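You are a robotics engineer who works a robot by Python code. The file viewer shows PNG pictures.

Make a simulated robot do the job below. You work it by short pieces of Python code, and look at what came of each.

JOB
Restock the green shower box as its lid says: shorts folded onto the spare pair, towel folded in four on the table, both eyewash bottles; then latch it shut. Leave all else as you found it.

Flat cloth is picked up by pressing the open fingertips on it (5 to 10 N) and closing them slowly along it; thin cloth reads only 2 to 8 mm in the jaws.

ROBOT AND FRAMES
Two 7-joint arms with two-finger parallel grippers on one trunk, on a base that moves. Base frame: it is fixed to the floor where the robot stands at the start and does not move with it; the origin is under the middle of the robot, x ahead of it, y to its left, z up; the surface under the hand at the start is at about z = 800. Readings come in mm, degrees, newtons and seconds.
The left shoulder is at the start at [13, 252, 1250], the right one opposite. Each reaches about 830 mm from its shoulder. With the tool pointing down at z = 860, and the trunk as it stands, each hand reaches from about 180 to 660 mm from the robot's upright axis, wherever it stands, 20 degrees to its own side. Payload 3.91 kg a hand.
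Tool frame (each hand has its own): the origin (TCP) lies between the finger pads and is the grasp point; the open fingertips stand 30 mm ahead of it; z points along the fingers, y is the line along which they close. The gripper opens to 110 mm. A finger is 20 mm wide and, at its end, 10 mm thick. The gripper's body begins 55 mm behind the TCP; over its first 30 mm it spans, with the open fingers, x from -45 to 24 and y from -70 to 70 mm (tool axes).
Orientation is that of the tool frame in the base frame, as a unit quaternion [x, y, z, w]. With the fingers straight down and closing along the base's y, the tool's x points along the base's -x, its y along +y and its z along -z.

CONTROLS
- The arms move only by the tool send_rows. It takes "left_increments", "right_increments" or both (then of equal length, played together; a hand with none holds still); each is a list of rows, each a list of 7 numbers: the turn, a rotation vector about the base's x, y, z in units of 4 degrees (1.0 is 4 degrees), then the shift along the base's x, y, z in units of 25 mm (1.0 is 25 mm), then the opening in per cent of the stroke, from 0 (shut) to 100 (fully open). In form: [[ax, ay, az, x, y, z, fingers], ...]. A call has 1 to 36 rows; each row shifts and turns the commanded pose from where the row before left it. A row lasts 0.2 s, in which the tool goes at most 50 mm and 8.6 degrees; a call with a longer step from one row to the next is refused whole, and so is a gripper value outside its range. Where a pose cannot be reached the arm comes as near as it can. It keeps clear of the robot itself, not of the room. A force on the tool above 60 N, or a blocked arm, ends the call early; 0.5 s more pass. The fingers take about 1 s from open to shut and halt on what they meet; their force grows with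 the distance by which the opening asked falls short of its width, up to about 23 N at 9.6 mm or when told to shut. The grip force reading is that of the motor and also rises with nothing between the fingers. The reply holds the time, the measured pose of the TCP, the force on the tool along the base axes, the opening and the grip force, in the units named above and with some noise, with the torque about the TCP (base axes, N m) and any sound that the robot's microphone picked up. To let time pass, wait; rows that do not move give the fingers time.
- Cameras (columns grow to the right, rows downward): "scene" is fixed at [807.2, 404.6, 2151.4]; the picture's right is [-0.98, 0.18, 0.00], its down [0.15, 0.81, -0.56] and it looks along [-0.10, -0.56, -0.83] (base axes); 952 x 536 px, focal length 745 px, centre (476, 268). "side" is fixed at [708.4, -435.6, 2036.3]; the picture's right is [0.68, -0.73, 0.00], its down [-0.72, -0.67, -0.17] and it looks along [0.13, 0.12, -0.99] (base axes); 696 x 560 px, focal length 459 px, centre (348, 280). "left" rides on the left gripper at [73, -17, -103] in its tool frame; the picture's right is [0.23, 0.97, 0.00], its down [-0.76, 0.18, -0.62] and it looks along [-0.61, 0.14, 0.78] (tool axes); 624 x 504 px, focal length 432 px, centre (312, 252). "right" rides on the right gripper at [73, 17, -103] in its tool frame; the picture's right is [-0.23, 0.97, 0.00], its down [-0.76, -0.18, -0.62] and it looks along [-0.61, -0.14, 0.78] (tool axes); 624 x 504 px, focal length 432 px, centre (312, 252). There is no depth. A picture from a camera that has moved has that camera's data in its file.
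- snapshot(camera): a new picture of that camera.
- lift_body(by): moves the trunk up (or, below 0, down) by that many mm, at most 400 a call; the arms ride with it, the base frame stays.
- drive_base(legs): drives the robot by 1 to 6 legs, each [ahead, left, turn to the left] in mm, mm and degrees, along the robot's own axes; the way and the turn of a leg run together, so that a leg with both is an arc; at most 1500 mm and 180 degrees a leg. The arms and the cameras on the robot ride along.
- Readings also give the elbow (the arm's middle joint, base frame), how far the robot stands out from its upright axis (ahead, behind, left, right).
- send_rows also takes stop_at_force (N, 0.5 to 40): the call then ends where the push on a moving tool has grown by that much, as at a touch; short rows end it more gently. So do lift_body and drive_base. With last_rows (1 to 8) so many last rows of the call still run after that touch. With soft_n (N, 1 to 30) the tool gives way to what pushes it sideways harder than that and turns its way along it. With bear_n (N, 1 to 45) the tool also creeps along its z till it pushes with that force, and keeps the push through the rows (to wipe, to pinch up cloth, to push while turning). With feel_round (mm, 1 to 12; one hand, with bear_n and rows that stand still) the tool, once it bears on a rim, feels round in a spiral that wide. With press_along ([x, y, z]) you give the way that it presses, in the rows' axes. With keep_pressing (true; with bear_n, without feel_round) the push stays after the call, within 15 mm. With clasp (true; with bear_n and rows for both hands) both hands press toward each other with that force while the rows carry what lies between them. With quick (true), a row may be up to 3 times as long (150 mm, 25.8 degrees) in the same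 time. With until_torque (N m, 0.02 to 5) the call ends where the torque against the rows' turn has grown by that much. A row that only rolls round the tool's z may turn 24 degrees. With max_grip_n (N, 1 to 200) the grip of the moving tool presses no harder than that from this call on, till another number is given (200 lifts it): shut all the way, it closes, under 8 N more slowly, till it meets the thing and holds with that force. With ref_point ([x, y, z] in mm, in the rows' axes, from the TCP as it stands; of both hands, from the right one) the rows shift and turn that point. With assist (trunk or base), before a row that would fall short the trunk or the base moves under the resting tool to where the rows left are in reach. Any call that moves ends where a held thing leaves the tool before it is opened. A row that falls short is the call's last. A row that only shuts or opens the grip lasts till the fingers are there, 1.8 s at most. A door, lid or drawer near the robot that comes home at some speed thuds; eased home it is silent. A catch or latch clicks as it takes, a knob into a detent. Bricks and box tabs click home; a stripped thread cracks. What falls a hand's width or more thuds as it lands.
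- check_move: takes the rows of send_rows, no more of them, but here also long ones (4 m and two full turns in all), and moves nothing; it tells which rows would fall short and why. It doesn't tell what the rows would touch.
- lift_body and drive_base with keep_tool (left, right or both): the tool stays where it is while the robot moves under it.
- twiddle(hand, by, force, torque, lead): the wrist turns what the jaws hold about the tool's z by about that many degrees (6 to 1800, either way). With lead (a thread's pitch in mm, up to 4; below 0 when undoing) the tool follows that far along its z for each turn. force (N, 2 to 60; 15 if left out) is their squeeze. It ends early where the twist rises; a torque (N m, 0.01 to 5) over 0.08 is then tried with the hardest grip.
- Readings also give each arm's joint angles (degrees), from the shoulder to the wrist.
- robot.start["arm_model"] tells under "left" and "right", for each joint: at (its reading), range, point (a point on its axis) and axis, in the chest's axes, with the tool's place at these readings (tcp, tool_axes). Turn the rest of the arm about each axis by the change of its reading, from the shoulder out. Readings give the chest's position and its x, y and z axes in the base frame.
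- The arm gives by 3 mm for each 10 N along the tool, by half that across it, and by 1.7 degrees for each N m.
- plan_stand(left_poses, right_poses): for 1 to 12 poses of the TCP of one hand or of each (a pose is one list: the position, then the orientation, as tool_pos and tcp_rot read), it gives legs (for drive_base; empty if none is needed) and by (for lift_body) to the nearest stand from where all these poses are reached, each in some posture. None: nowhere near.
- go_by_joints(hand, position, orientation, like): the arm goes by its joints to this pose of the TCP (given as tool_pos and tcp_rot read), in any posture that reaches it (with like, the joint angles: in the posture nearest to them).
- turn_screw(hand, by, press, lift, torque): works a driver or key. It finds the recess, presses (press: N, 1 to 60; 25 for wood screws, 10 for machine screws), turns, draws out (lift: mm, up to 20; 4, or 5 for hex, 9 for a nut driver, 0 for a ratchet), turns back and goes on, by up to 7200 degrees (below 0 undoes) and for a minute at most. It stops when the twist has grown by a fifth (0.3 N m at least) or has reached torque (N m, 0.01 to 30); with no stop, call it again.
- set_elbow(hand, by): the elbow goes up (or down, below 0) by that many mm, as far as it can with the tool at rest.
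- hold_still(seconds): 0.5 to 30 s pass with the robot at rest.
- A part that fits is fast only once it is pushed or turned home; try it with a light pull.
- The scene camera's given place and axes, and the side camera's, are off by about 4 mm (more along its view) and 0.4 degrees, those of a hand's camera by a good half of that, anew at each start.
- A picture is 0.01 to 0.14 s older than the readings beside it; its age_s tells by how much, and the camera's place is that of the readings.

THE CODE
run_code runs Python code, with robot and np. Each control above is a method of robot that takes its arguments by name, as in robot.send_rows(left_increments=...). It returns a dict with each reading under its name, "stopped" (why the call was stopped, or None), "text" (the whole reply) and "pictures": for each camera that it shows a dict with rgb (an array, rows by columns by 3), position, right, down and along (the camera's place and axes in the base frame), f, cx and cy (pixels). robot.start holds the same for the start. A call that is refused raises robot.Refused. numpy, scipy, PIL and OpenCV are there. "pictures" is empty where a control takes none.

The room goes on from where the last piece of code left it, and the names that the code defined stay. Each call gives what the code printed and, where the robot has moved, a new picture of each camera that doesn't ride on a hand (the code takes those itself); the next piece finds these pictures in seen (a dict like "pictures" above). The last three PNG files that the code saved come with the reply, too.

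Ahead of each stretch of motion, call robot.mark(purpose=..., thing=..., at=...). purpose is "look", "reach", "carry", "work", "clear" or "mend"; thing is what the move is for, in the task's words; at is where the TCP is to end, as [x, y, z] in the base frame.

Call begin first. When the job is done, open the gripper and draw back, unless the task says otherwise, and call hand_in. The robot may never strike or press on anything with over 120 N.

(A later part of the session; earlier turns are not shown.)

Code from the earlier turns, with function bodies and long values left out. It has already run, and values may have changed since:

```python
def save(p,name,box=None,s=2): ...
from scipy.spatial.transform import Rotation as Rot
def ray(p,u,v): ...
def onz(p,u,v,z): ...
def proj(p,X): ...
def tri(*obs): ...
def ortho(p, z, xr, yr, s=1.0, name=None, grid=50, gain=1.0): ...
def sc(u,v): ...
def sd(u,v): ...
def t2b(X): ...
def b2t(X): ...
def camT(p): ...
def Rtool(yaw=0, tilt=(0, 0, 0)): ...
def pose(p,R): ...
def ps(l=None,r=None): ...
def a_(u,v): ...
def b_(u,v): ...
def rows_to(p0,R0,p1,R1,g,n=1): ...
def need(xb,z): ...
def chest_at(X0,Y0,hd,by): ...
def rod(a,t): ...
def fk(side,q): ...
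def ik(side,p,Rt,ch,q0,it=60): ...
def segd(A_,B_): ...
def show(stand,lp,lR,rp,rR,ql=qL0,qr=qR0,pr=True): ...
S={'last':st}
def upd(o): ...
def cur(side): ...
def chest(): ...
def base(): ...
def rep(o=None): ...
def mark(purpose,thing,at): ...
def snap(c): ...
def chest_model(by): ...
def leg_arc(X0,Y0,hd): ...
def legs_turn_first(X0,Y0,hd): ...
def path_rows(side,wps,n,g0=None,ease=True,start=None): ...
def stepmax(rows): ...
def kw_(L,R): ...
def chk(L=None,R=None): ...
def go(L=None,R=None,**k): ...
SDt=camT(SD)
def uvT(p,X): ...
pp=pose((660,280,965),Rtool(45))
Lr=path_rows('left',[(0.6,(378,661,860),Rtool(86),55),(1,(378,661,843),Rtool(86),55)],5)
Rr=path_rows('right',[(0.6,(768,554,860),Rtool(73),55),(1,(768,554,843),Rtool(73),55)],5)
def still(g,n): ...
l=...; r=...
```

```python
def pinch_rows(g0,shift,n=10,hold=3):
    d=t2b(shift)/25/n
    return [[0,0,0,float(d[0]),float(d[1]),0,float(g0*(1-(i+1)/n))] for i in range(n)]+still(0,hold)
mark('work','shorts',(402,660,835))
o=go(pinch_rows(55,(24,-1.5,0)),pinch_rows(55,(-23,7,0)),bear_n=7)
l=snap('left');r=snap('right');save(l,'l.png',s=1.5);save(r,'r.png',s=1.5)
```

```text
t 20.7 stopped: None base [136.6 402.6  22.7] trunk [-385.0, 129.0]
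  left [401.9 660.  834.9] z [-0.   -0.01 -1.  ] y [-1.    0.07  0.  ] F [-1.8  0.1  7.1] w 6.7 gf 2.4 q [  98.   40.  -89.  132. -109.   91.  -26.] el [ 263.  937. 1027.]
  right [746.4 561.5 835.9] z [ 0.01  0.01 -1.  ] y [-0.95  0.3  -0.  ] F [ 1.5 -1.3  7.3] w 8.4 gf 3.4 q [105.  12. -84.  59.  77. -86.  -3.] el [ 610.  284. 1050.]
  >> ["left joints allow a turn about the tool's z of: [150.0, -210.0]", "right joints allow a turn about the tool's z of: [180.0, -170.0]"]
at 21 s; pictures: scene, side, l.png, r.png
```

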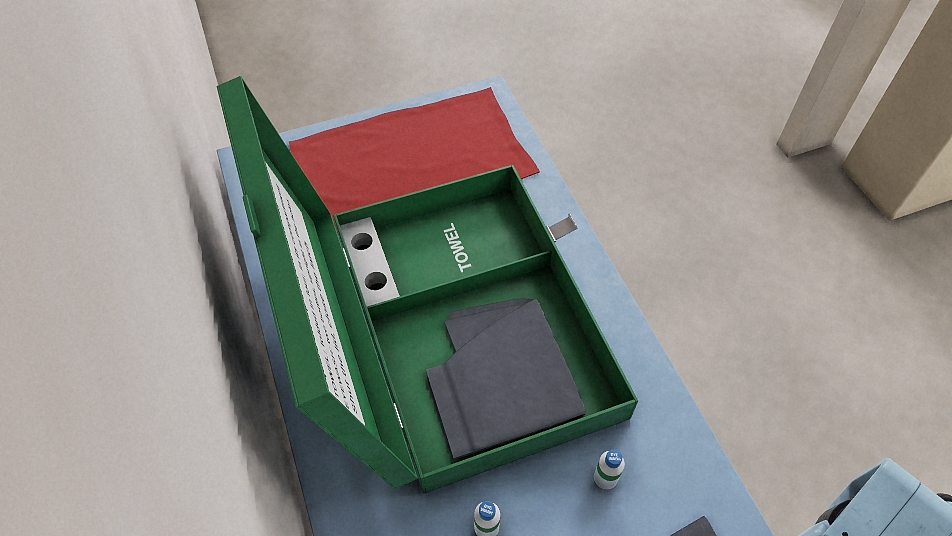

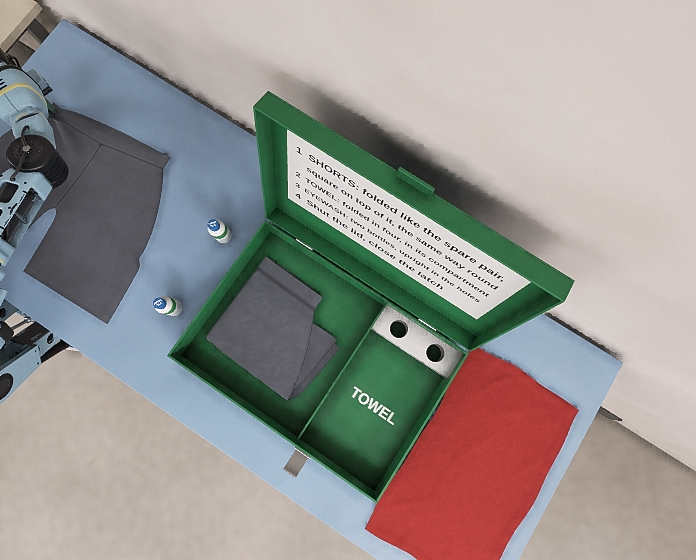

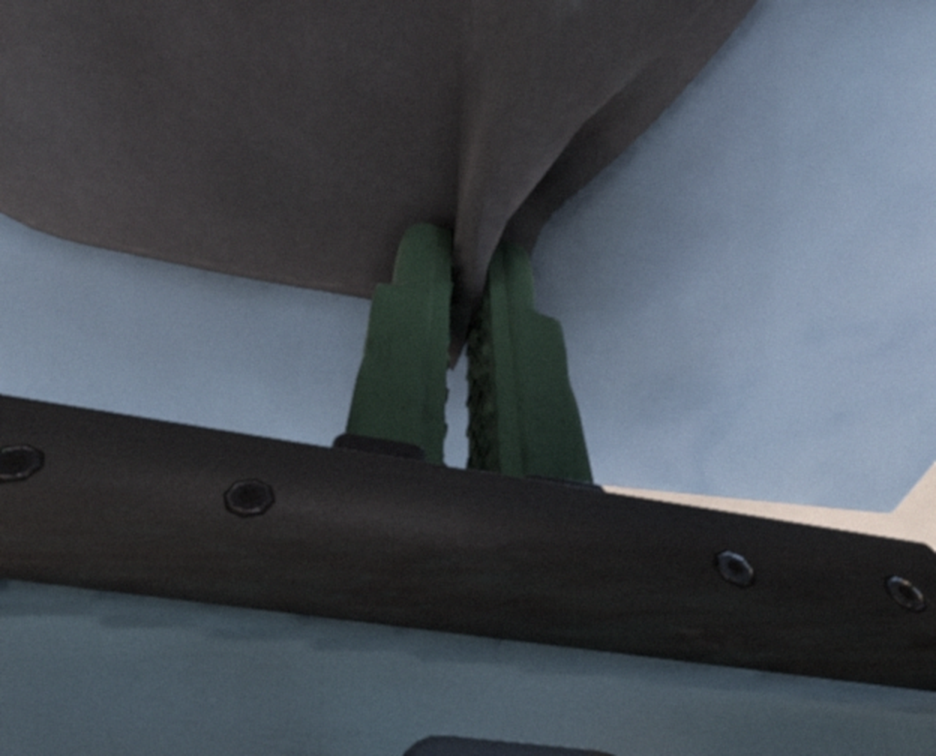

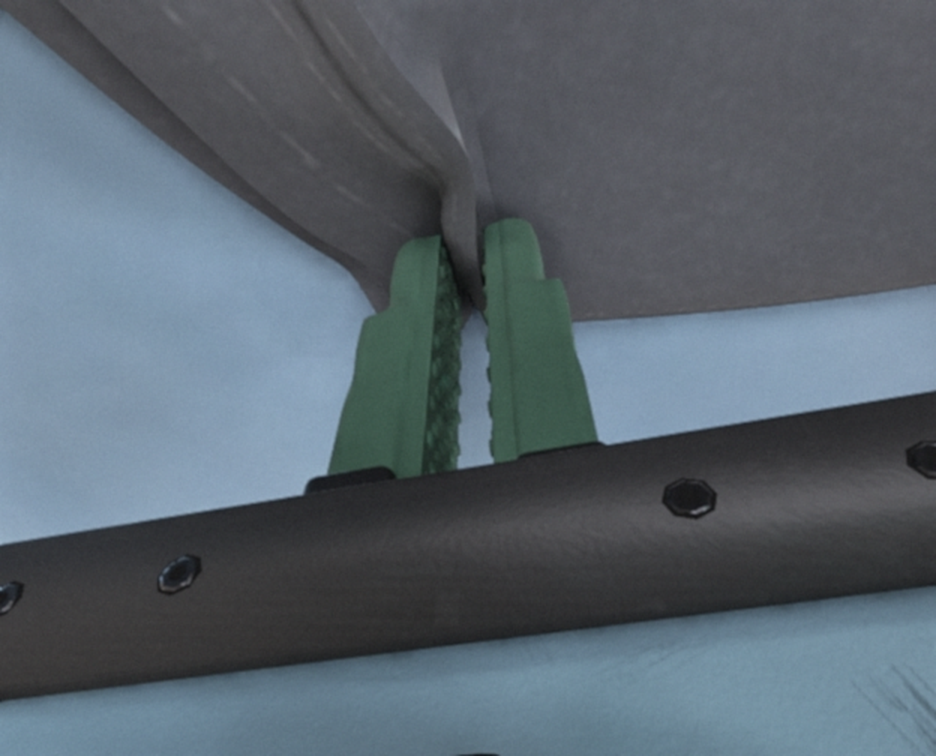

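```python
ortho(camT(seen['side']),806,(280,880),(0,650),1.8,'o2.png',50,1.2)
Lr=still(0,2)+path_rows('left',[(0.25,(402,645,880),Rtool(87),0),(1,(402,525,1020),Rtool(88),0)],12)
Rr=still(0,2)+path_rows('right',[(0.25,(748,552,866),Rtool(75),0),(1,(748,470,955),Rtool(82),0)],12)
chk(Lr,Rr)
```

```text
[(np.float64(25.1), np.float64(0.3)), (np.float64(16.5), np.float64(1.0))] every row is in reach
at 21 s; pictures: scene, side, o2.png
```

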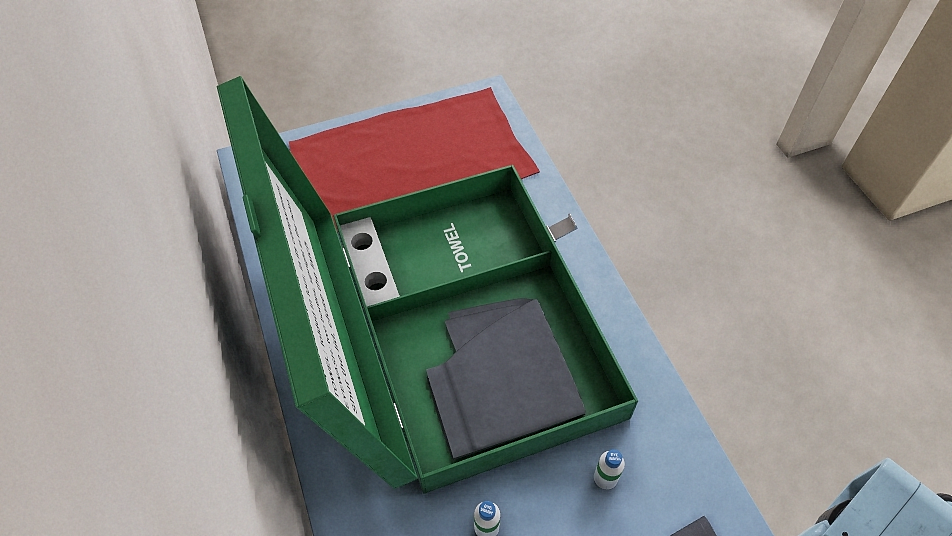

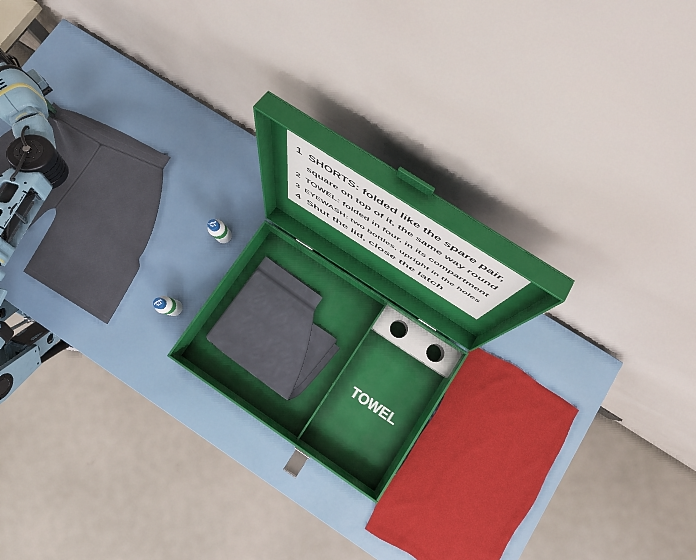

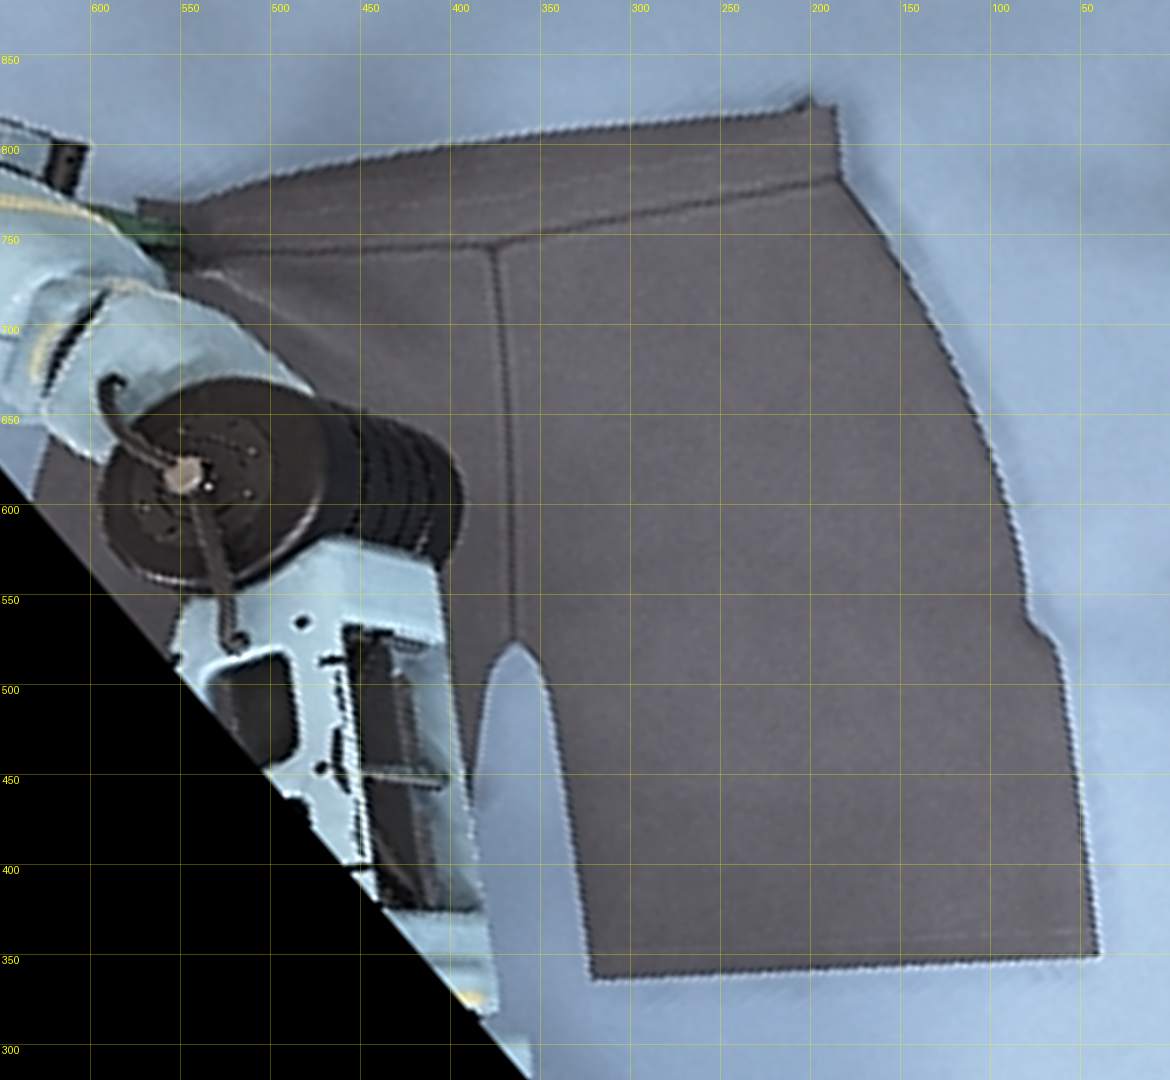

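```python
mark('work','shorts',(417,70,845))
Lr=still(0,2)+path_rows('left',[(0.25,(403,645,880),Rtool(87),0),(1,(406,510,1030),Rtool(90),0)],12)
Rr=still(0,2)+path_rows('right',[(0.25,(748,552,866),Rtool(75),0),(1,(752,465,960),Rtool(84),0)],12)
if chk(Lr,Rr): go(Lr,Rr)
l=snap('left');r=snap('right');save(l,'l.png',s=1.5);save(r,'r.png',s=1.5)
```

```text
[(np.float64(27.6), np.float64(0.4)), (np.float64(17.5), np.float64(1.2))] every row is in reach
t 24.0 stopped: None base [136.6 402.6  22.7] trunk [-385.0, 129.0]
  left [ 406.8  510.  1027.8] z [ 0.    0.01 -1.  ] y [-1. -0. -0.] F [ 0.1 -0.2 -0.8] w 6.7 gf 2.8 q [126.  10. -77. 124. -76.  98.   3.] el [ 393.  814. 1172.]
  right [750.5 464.9 956.7] z [-0. -0. -1.] y [-0.99  0.1   0.  ] F [-0.5  0.1 -0.6] w 4.9 gf 21.6 q [113.  29. -78.  80.  84. -99. -12.] el [ 629.  185. 1102.]
  >> ["left joints allow a turn about the tool's z of: [170.0, -180.0]", "right joints allow a turn about the tool's z of: [180.0, -160.0]"]
at 24 s; pictures: scene, side, l.png, r.png
```

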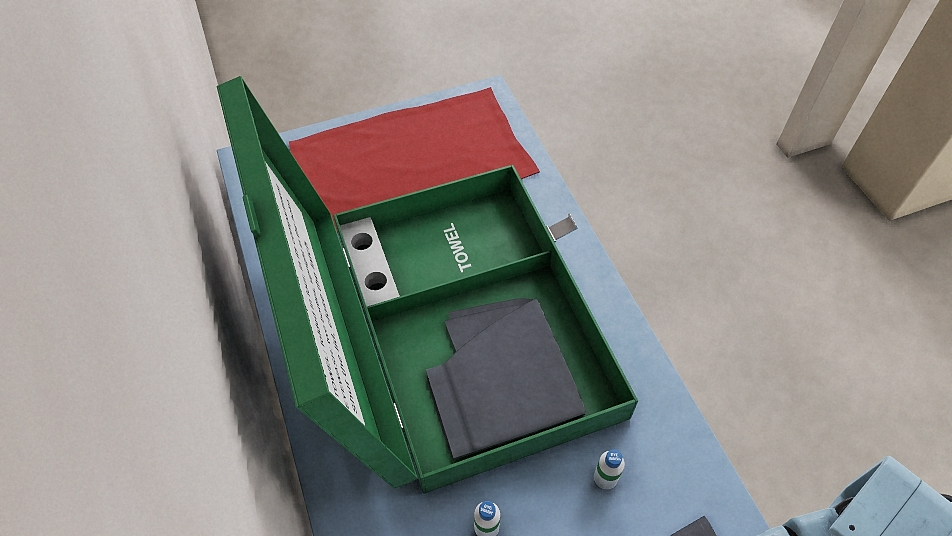

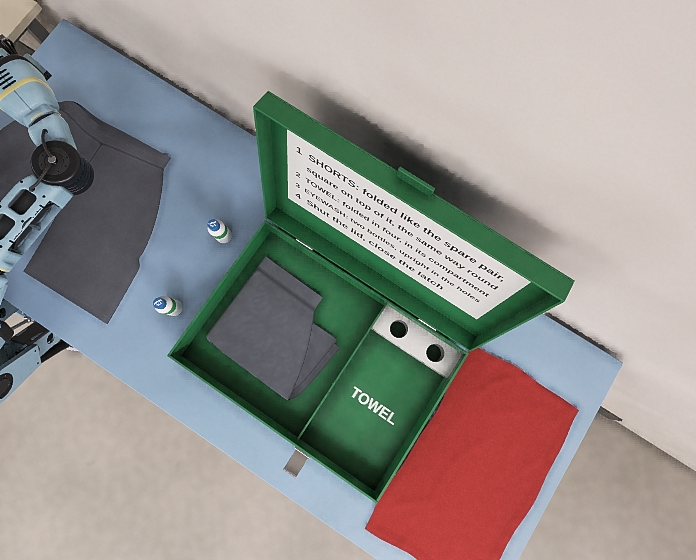

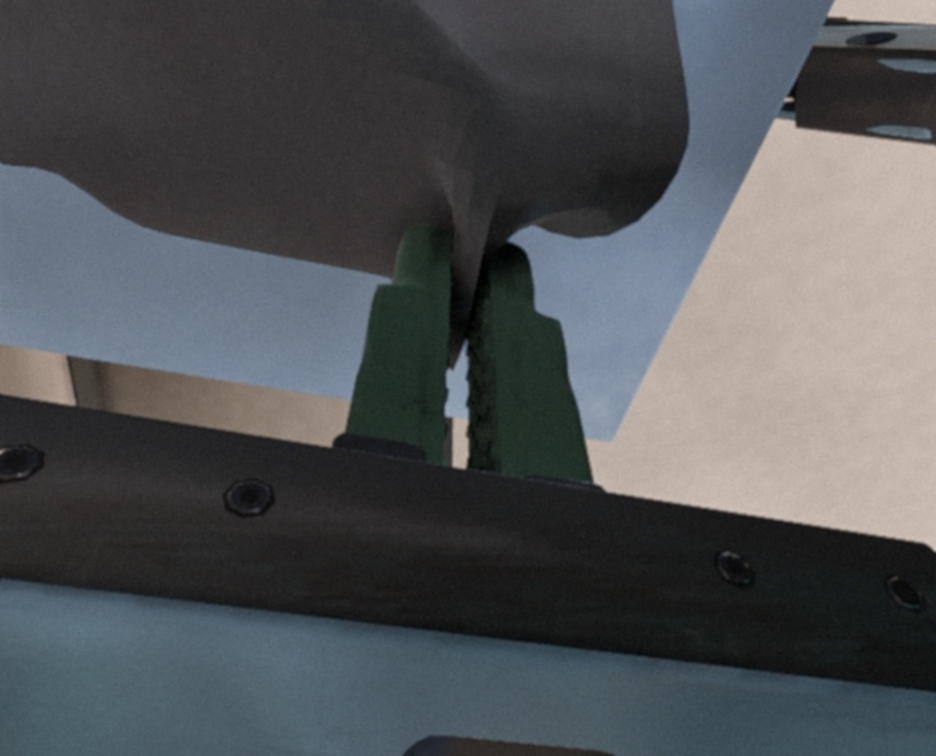

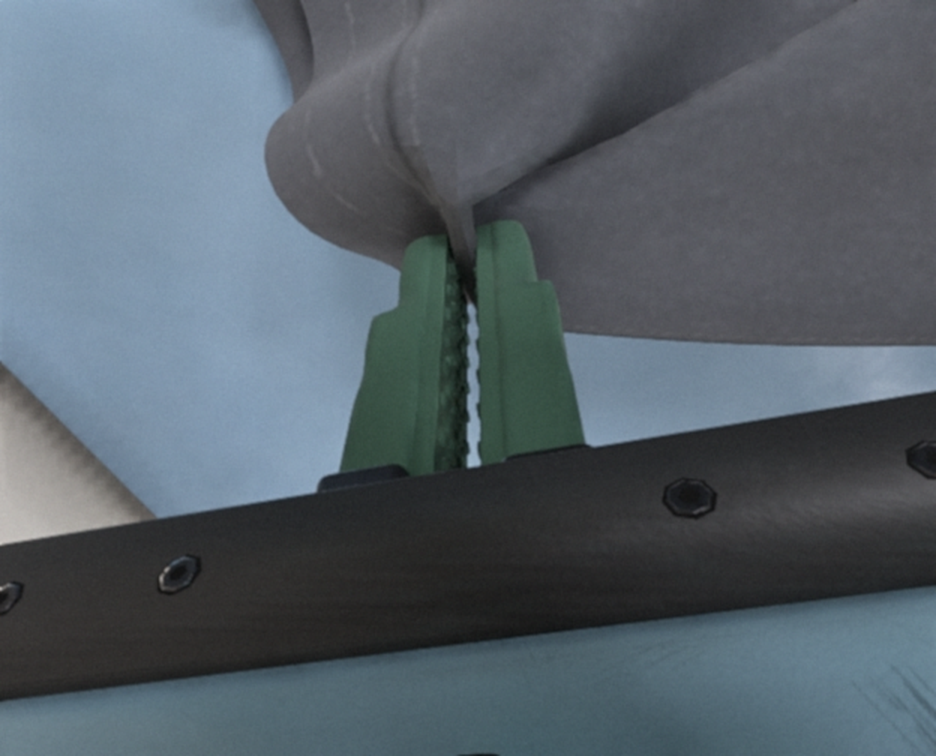

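```python
def ride(stand):
    x,y,h=base();out=[]
    for s in('left','right'):
        p,R_=cur(s);Rz=Rot.from_euler('z',stand[2]-h,degrees=True)
        out.append((Rz.apply(p-[x,y,0])+[stand[0],stand[1],0]).round())
    return out
ql0=np.array(S['last']['left_joint angles']);qr0=np.array(S['last']['right_joint angles'])
for stn in [(156,130,30),(165,105,33),(140,140,27),(140,60,24),(140,30,20)]:
    print(stn,ride(stn))
    for tl in(0,20):
        show(stn+(-122,),(417,75,845),Rtool(99,(tl,0,0)),(752,190,845),Rtool(112,(tl,0,0)),[100,0,-85,110,-100,100,10],[105,27,-84,69,79,-86,-36])
```

```text
(156, 130, 30) [array([ 410.,  271., 1028.]), array([757., 270., 957.])]
(156, 130, 30, -122) L [  88.  -22.  -91.  100. -116.  104.    9.] 4 0 el [388. 379. 972.] | R [104.  43. -84.  93.  79. -87. -33.] 0 0 el [ 665. -105. 1058.] gap 162
(156, 130, 30, -122) L [  93.  -22.  -98.   90. -110.  114.   12.] 88 10 el [397. 384. 991.] | R [ 97.  53. -77. 100.  82. -68. -38.] 0 0 el [ 646. -164. 1044.] gap 204
(165, 105, 33) [array([ 412.,  259., 1028.]), array([758., 276., 957.])]
(165, 105, 33, -122) L [  97.  -21.  -96.  104. -109.   97.   11.] 0 0 el [ 397.  382. 1007.] | R [104.  44. -84.  95.  79. -87. -29.] 0 0 el [ 685. -110. 1058.] gap 169
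(165, 105, 33, -122) L [  94.  -22.  -99.   94. -110.  114.   12.] 71 9 el [393. 372. 994.] | R [ 96.  54. -77. 102.  80. -68. -33.] 0 0 el [ 668. -171. 1045.] gap 196
(140, 140, 27) [array([ 401.,  267., 1028.]), array([747., 248., 957.])]
(140, 140, 27, -122) L [  93.  -22.  -92.   97. -113.  100.   10.] 2 0 el [394. 381. 992.] | R [105.  39. -84.  86.  80. -87. -38.] 0 0 el [ 640.  -97. 1058.] gap 158
(140, 140, 27, -122) L [  94.  -22.  -97.   86. -110.  114.   11.] 88 10 el [395. 382. 994.] | R [ 97.  49. -77.  94.  83. -69. -43.] 0 0 el [ 623. -155. 1041.] gap 202
(140, 60, 24) [array([ 408.,  173., 1028.]), array([752., 136., 957.])]
(140, 60, 24, -122) L [  98.   -6.  -92.  112. -109.   97.   12.] 0 0 el [ 406.  382. 1005.] | R [106.  20. -84.  68.  79. -87. -40.] 0 0 el [ 628.  -92. 1056.] gap 206
(140, 60, 24, -122) L [ 103.  -18.  -98.  101. -103.  109.   16.] 0 0 el [ 422.  318. 1035.] | R [100.  31. -78.  79.  81. -71. -42.] 0 0 el [ 626. -157. 1033.] gap 171
(140, 30, 20) [array([ 415.,  125., 1028.]), array([756.,  63., 957.])]
(140, 30, 20, -122) L [  98.    2.  -91.  119. -109.   98.   14.] 0 0 el [ 416.  382. 1003.] | R [107.   6. -85.  53.  79. -86. -46.] 0 0 el [ 601.  -78. 1060.] gap 210
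(140, 30, 20, -122) L [ 103.   -9.  -97.  109. -103.  110.   19.] 0 0 el [ 437.  318. 1028.] | R [102.  18. -78.  68.  81. -71. -45.] 0 0 el [ 610. -149. 1033.] gap 188
at 24 s; pictures: none, as the robot has not moved
```

```python
print(ride((152,135,29.5)))
o=rep(robot.drive_base(legs=[leg_arc(152,135,29.5)]))
l=snap('left');r=snap('right');save(l,'l.png',s=1.5);save(r,'r.png',s=1.5)
```

```text
[array([ 408.,  274., 1028.]), array([754., 270., 957.])]
t 27.7 stopped: None base [150.6 136.3  29.3] trunk [-385.0, 129.0]
  left [ 405.4  276.6 1027.2] z [ 0.  0. -1.] y [-0.99 -0.12 -0.  ] F [ 0.1  0.2 -0.7] w 6.7 gf 2.6 q [126.  10. -77. 124. -76.  98.   3.] el [ 357.  577. 1171.]
  right [752.  271.2 956.3] z [-0.   -0.01 -1.  ] y [-1.   -0.01  0.  ] F [-0.6  0.2 -0.7] w 4.9 gf 21.8 q [113.  29. -78.  80.  84. -99. -12.] el [ 663.  -20. 1102.]
at 28 s; pictures: scene, side, l.png, r.png
```

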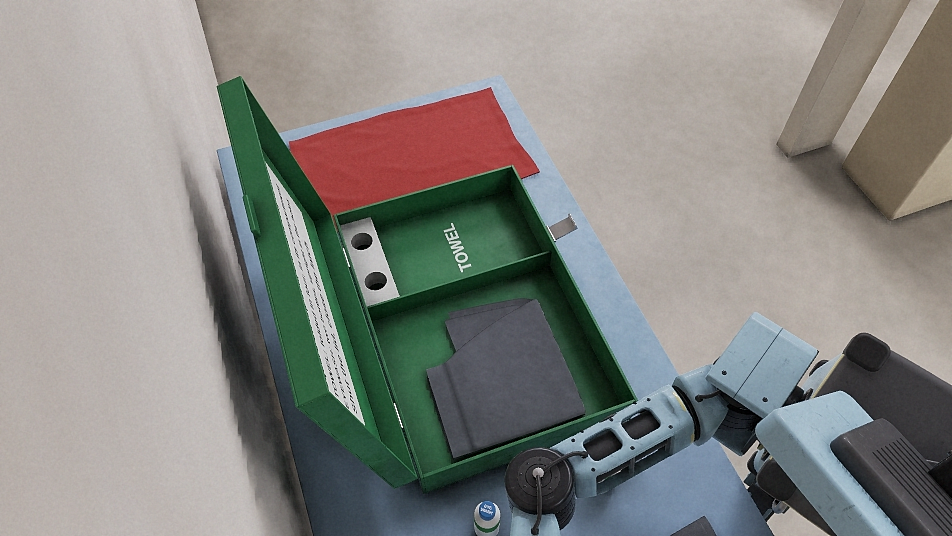

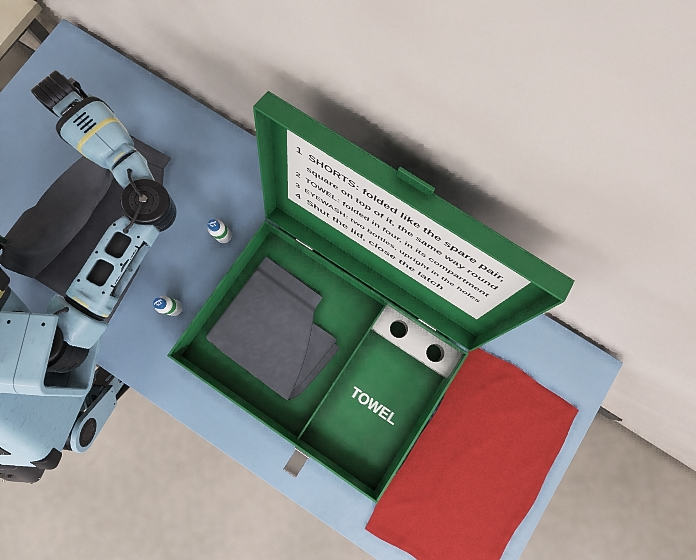

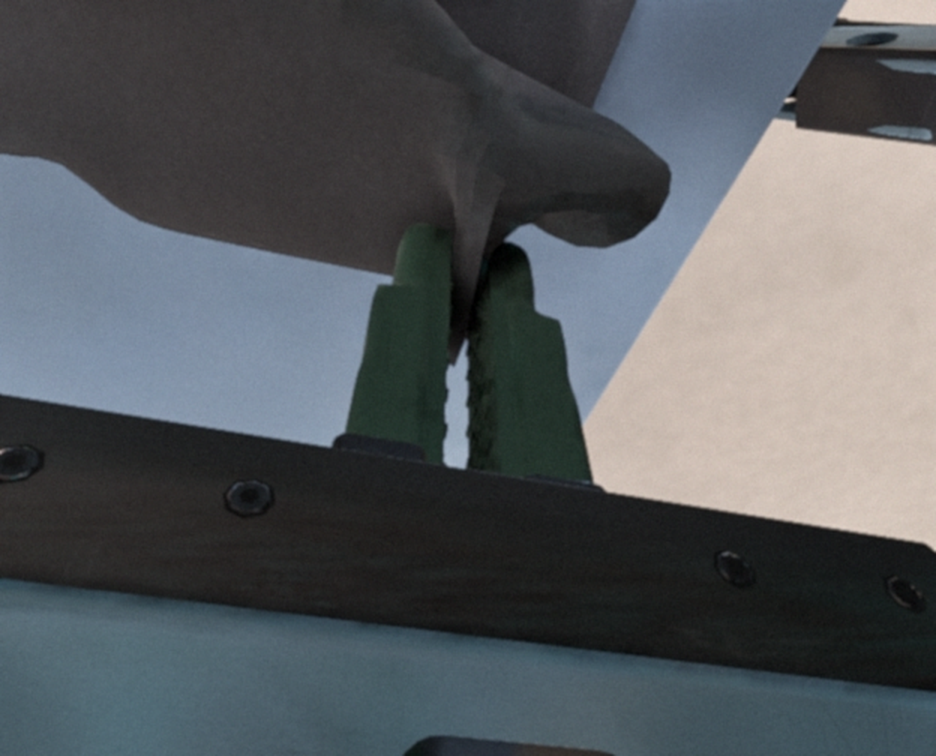

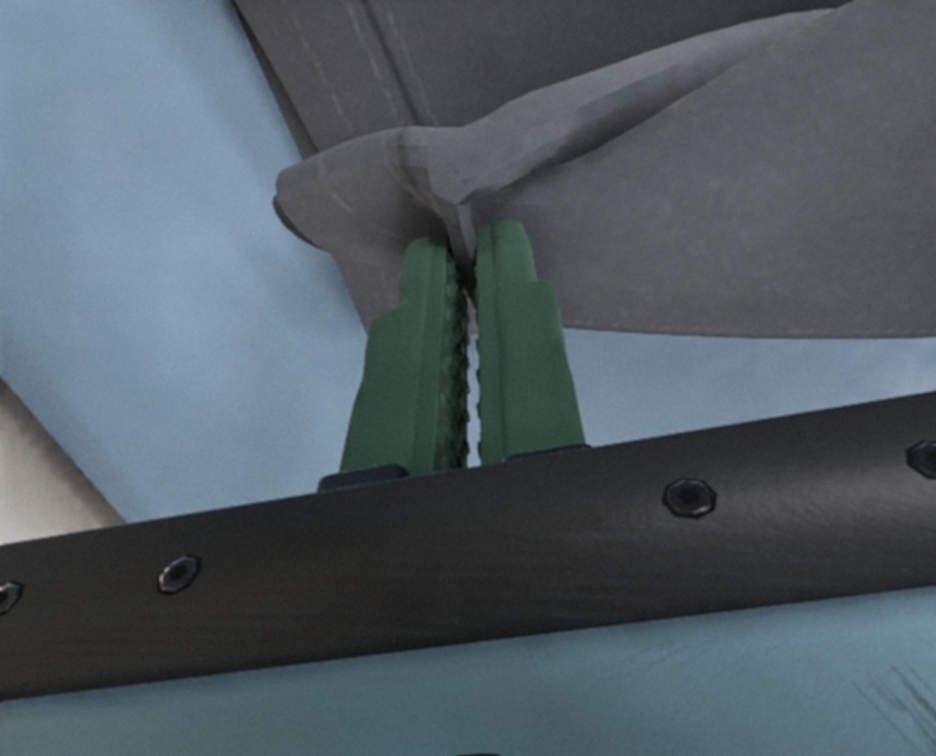

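```python
o=rep(robot.drive_base(legs=[leg_arc(143,40,23.5)],keep_tool='both'))
for tl in (20,30,40):
    Lr=path_rows('left',[(0.5,(412,150,950),Rtool(98,(tl*.6,0,0)),0),(1,(417,70,865),Rtool(99,(tl,0,0)),0)],12)
    Rr=path_rows('right',[(0.5,(752,220,910),Rtool(102,(tl*.6,0,0)),0),(1,(752,185,865),Rtool(112,(tl,0,0)),0)],12)
    chk(Lr,Rr)
```

```text
t 30.9 stopped: None base [142.5  39.1  23.4] trunk [-385.0, 129.0]
  left [ 407.3  275.9 1026.6] z [ 0.    0.01 -1.  ] y [-0.99 -0.11 -0.  ] F [ 0.   0.2 -0.7] w 6.7 gf 3.0 q [122.  33. -74. 132. -75. 102.  -7.] el [ 311.  560. 1151.]
  right [754.2 270.6 955.7] z [-0.01 -0.01 -1.  ] y [-1.   -0.01  0.01] F [-0.5 -0.  -0.5] w 4.9 gf 21.1 q [117.  -3. -78.  37.  80. -96. -28.] el [ 590.   13. 1119.]
[(np.float64(28.1), np.float64(2.4)), (np.float64(13.2), np.float64(3.5))] every row is in reach
[(np.float64(28.1), np.float64(3.6)), (np.float64(13.2), np.float64(4.5))] left hand would fall short: row 10, 12 (row 10: the arm would meet the robot's body; short by 18.0 mm and 2.0 degrees; no clear posture reaches the last pose from here; it does with the base -100.0 mm ahead and 0.0 to the left; it does with the tool turned by [-7.0, -12.0, -6.0] degrees about the base axes; with assist the robot looks for a place from which the rows are in reach)
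[(np.float64(28.1), np.float64(4.9)), (np.float64(13.2), np.float64(5.6))] left hand would fall short: row 8, 9, 10, 11, 12 (row 8: the arm would meet the robot's body; short by 12.0 mm and 2.0 degrees; no clear posture reaches the last pose from here; it does with the base -71.0 mm ahead and -71.0 to the left; it does with the tool turned by [-29.0, -9.0, -3.0] degrees about the base axes; with assist the robot looks for a place from which the rows are in reach)
at 31 s; pictures: scene, side
```

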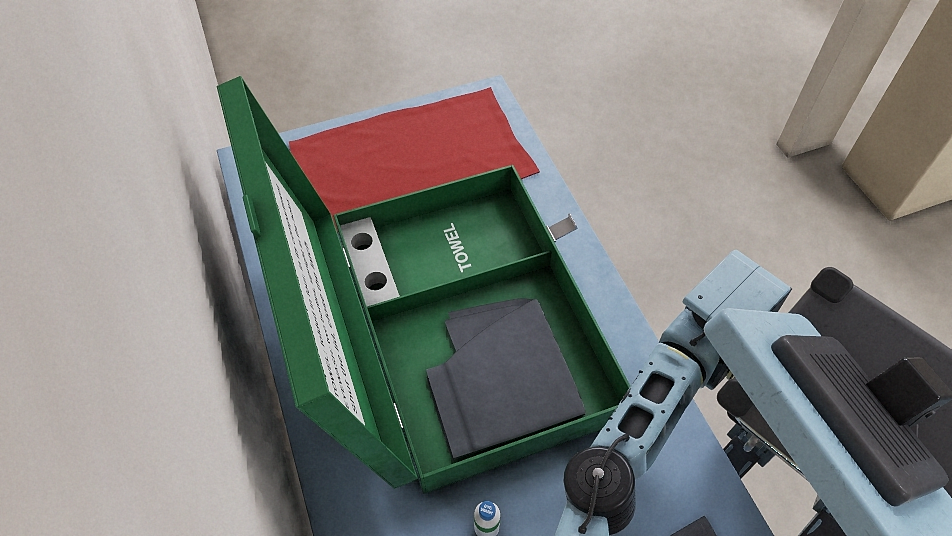

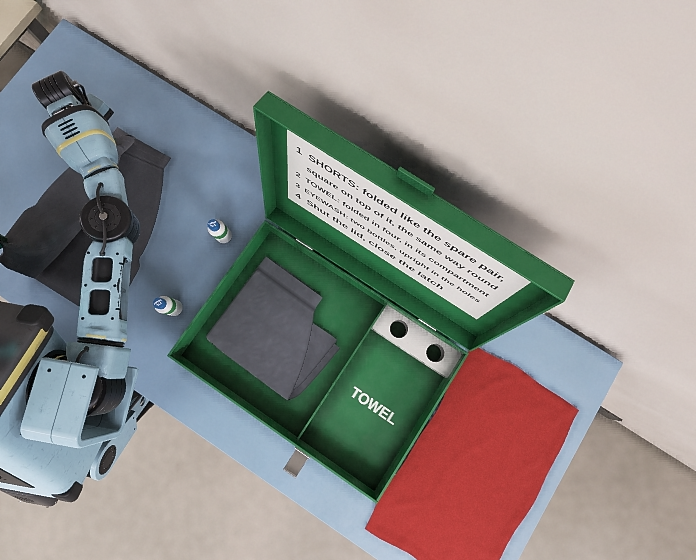

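```python
Lr=path_rows('left',[(0.5,(412,175,960),Rtool(98,(12,0,0)),0),(1,(416,105,885),Rtool(99,(22,0,0)),0)],11)
Rr=path_rows('right',[(0.5,(752,238,918),Rtool(100,(18,0,0)),0),(1,(752,213,875),Rtool(108,(35,0,0)),0)],11)
if chk(Lr,Rr): go(Lr,Rr)
l=snap('left');r=snap('right');s_=snap('side');save(l,'l.png',s=1.5);save(r,'r.png',s=1.5)
ortho(s_,815,(280,880),(0,500),1.8,'o2.png',50,1.3)
```

```text
[(np.float64(25.5), np.float64(2.6)), (np.float64(11.2), np.float64(4.6))] every row is in reach
t 33.7 stopped: None base [142.5  39.   23.4] trunk [-385.0, 129.0]
  left [416.5 105.  885. ] z [-0.    0.37 -0.93] y [-0.99 -0.14 -0.05] F [-0.2  0.1 -0.1] w 6.4 gf 2.7 q [ 123.  -13. -103.  111.  -87.   96.   18.] el [ 437.  331. 1142.]
  right [752.5 211.6 875.9] z [-0.    0.58 -0.82] y [-0.95 -0.25 -0.18] F [-0.2 -0.3  0. ] w 4.9 gf 21.5 q [ 94.  29. -67.  80.  80. -64. -41.] el [ 619. -175. 1007.]
  >> ["left joints allow a turn about the tool's z of: [190.0, -100.0]", "right joints allow a turn about the tool's z of: [230.0, -130.0]"]
at 34 s; pictures: scene, side, l.png, r.png, o2.png
```

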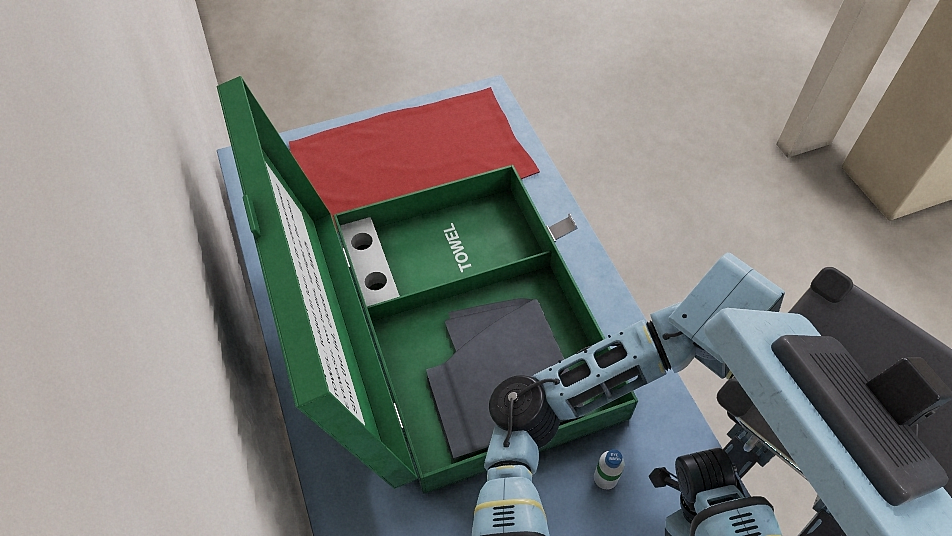

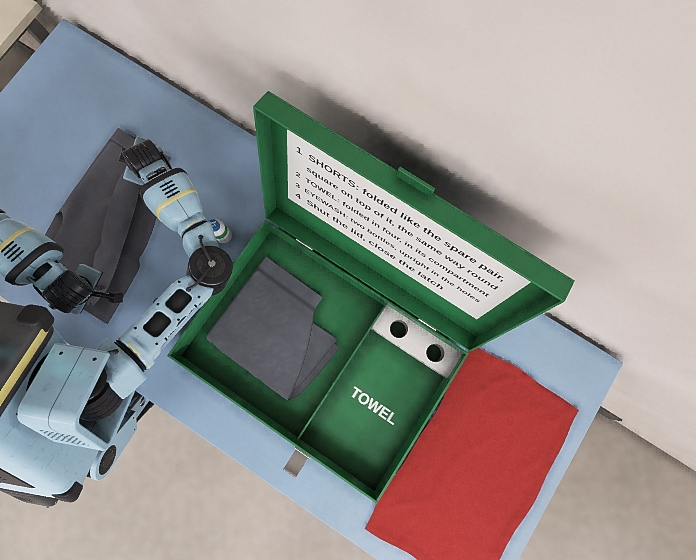

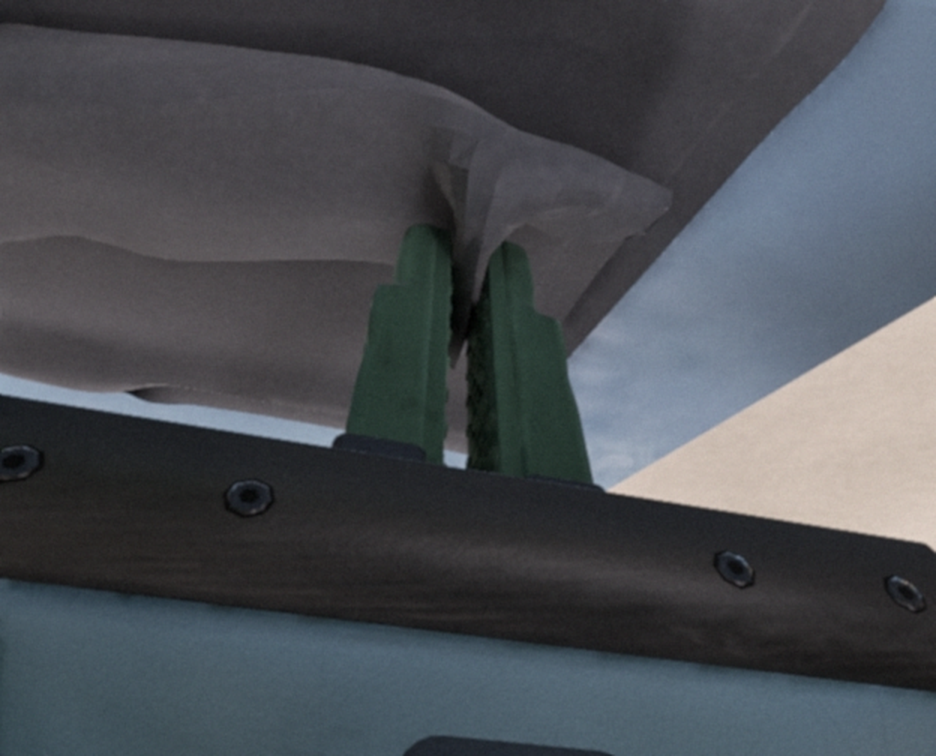

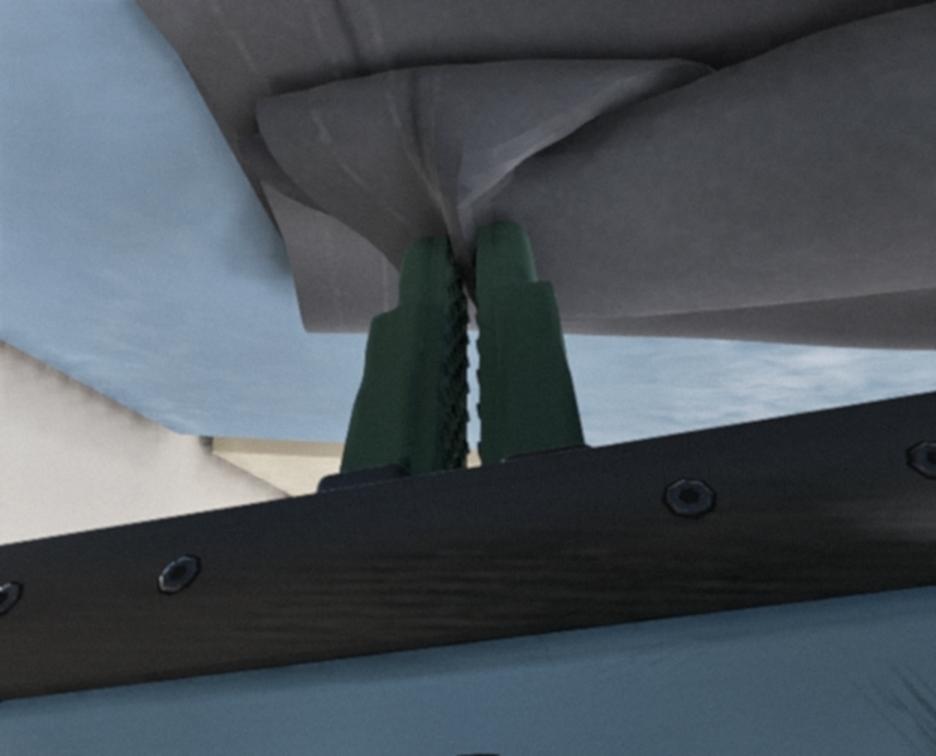

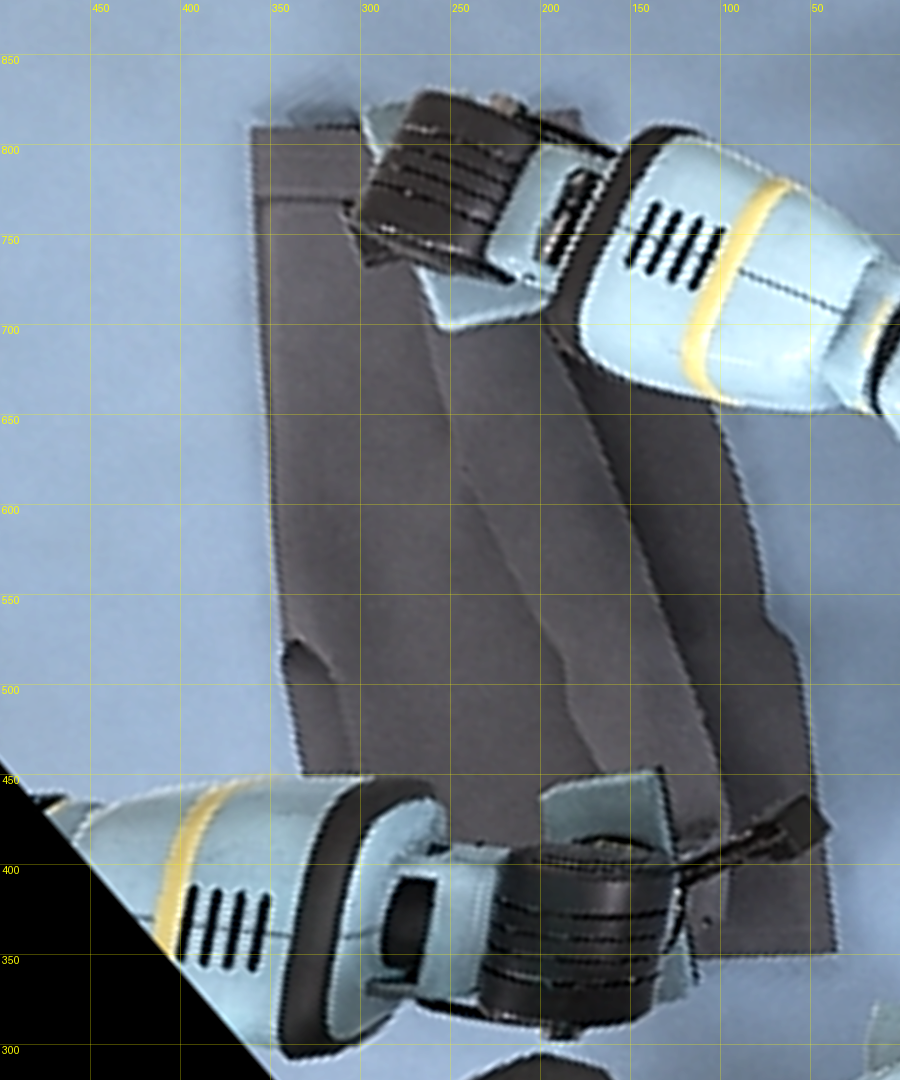

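```python
Lr=path_rows('left',[(1,(412,72,878),Rtool(70,(22,0,0)),0)],8)
Rr=path_rows('right',[(1,(754,182,888),Rtool(125,(55,0,0)),0)],8)
ok=chk(Lr,Rr)
q=show((142.5,39,23.4,-122),(412,72,878),Rtool(70,(22,0,0)),(754,182,888),Rtool(125,(55,0,0)),S['last']['left_joint angles'],S['last']['right_joint angles'])
```

```text
[(np.float64(5.3), np.float64(4.4)), (np.float64(4.9), np.float64(4.0))] every row is in reach
(142.5, 39, 23.4, -122) L [ 121.  -18. -103.  106.  -87.   98.   -9.] 0 0 el [ 438.  299. 1129.] | R [ 84.  38. -58.  88.  91. -48. -70.] 0 0 el [ 596. -238.  975.] gap 190
at 34 s; pictures: scene, side
```

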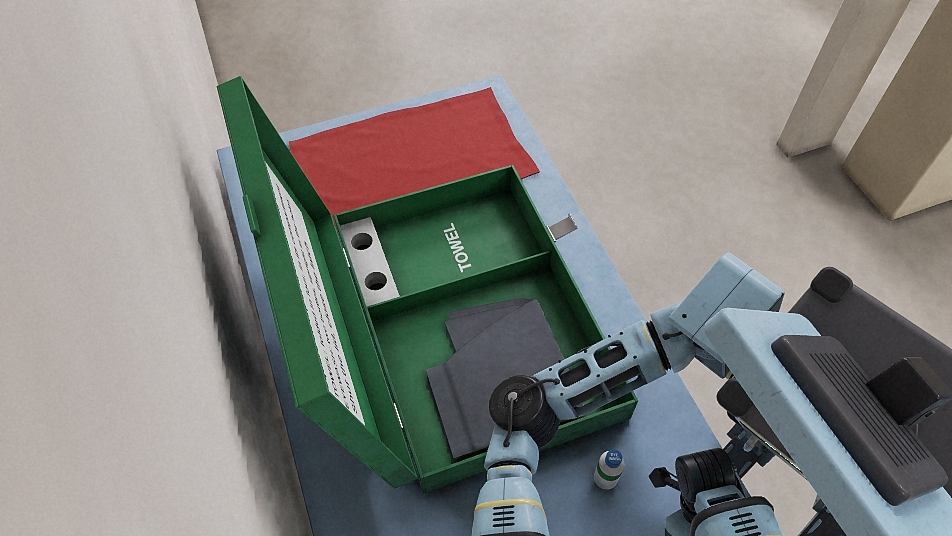

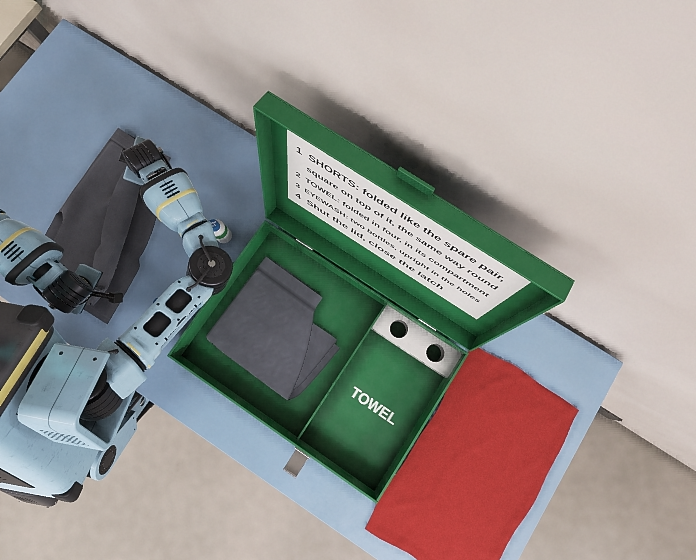

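```python
rep(robot.set_elbow(hand='right',by=60))
Lr=path_rows('left',[(1,(412,72,878),Rtool(70,(22,0,0)),0)],8)
Rr=path_rows('right',[(1,(754,182,888),Rtool(125,(55,0,0)),0)],8)
if chk(Lr,Rr): go(Lr,Rr)
l=snap('left');r=snap('right');s_=snap('side');save(l,'l.png',s=1.5);save(r,'r.png',s=1.5)
ortho(s_,815,(280,880),(-50,450),1.8,'o2.png',50,1.3)
```

```text
t 35.3 stopped: None base [142.5  39.   23.4] trunk [-385.0, 129.0]
  left [416.5 105.  885. ] z [-0.    0.37 -0.93] y [-0.99 -0.14 -0.06] F [-0.2  0.2 -0.2] w 6.4 gf 2.5 q [ 123.  -13. -103.  111.  -87.   96.   18.] el [ 436.  332. 1142.]
  right [751.8 212.5 875. ] z [-0.    0.58 -0.82] y [-0.95 -0.25 -0.18] F [-0.4 -0.2 -0.1] w 4.9 gf 21.3 q [107.  31. -88.  80.  94. -51. -40.] el [ 635. -180. 1065.]
[(np.float64(5.3), np.float64(4.4)), (np.float64(5.1), np.float64(4.0))] every row is in reach
t 37.3 stopped: None base [142.5  39.   23.4] trunk [-385.0, 129.0]
  left [411.7  71.7 878. ] z [ 0.01  0.38 -0.92] y [-0.94  0.31  0.12] F [ 2.1  1.3 -0.1] w 7.0 gf 3.9 q [109. -17. -97. 106. -96. 111.  -9.] el [ 434.  306. 1067.]
  right [753.9 181.9 888.2] z [ 0.    0.82 -0.57] y [-0.82 -0.33 -0.47] F [-2.7 -1.2 -0.6] w 4.9 gf 21.6 q [ 96.  42. -78.  88. 103. -37. -72.] el [ 614. -248. 1025.]
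  >> ["left joints allow a turn about the tool's z of: [20.0, -180.0]", "right joints allow a turn about the tool's z of: [280.0, -100.0]"]
at 37 s; pictures: scene, side, l.png, r.png, o2.png
```

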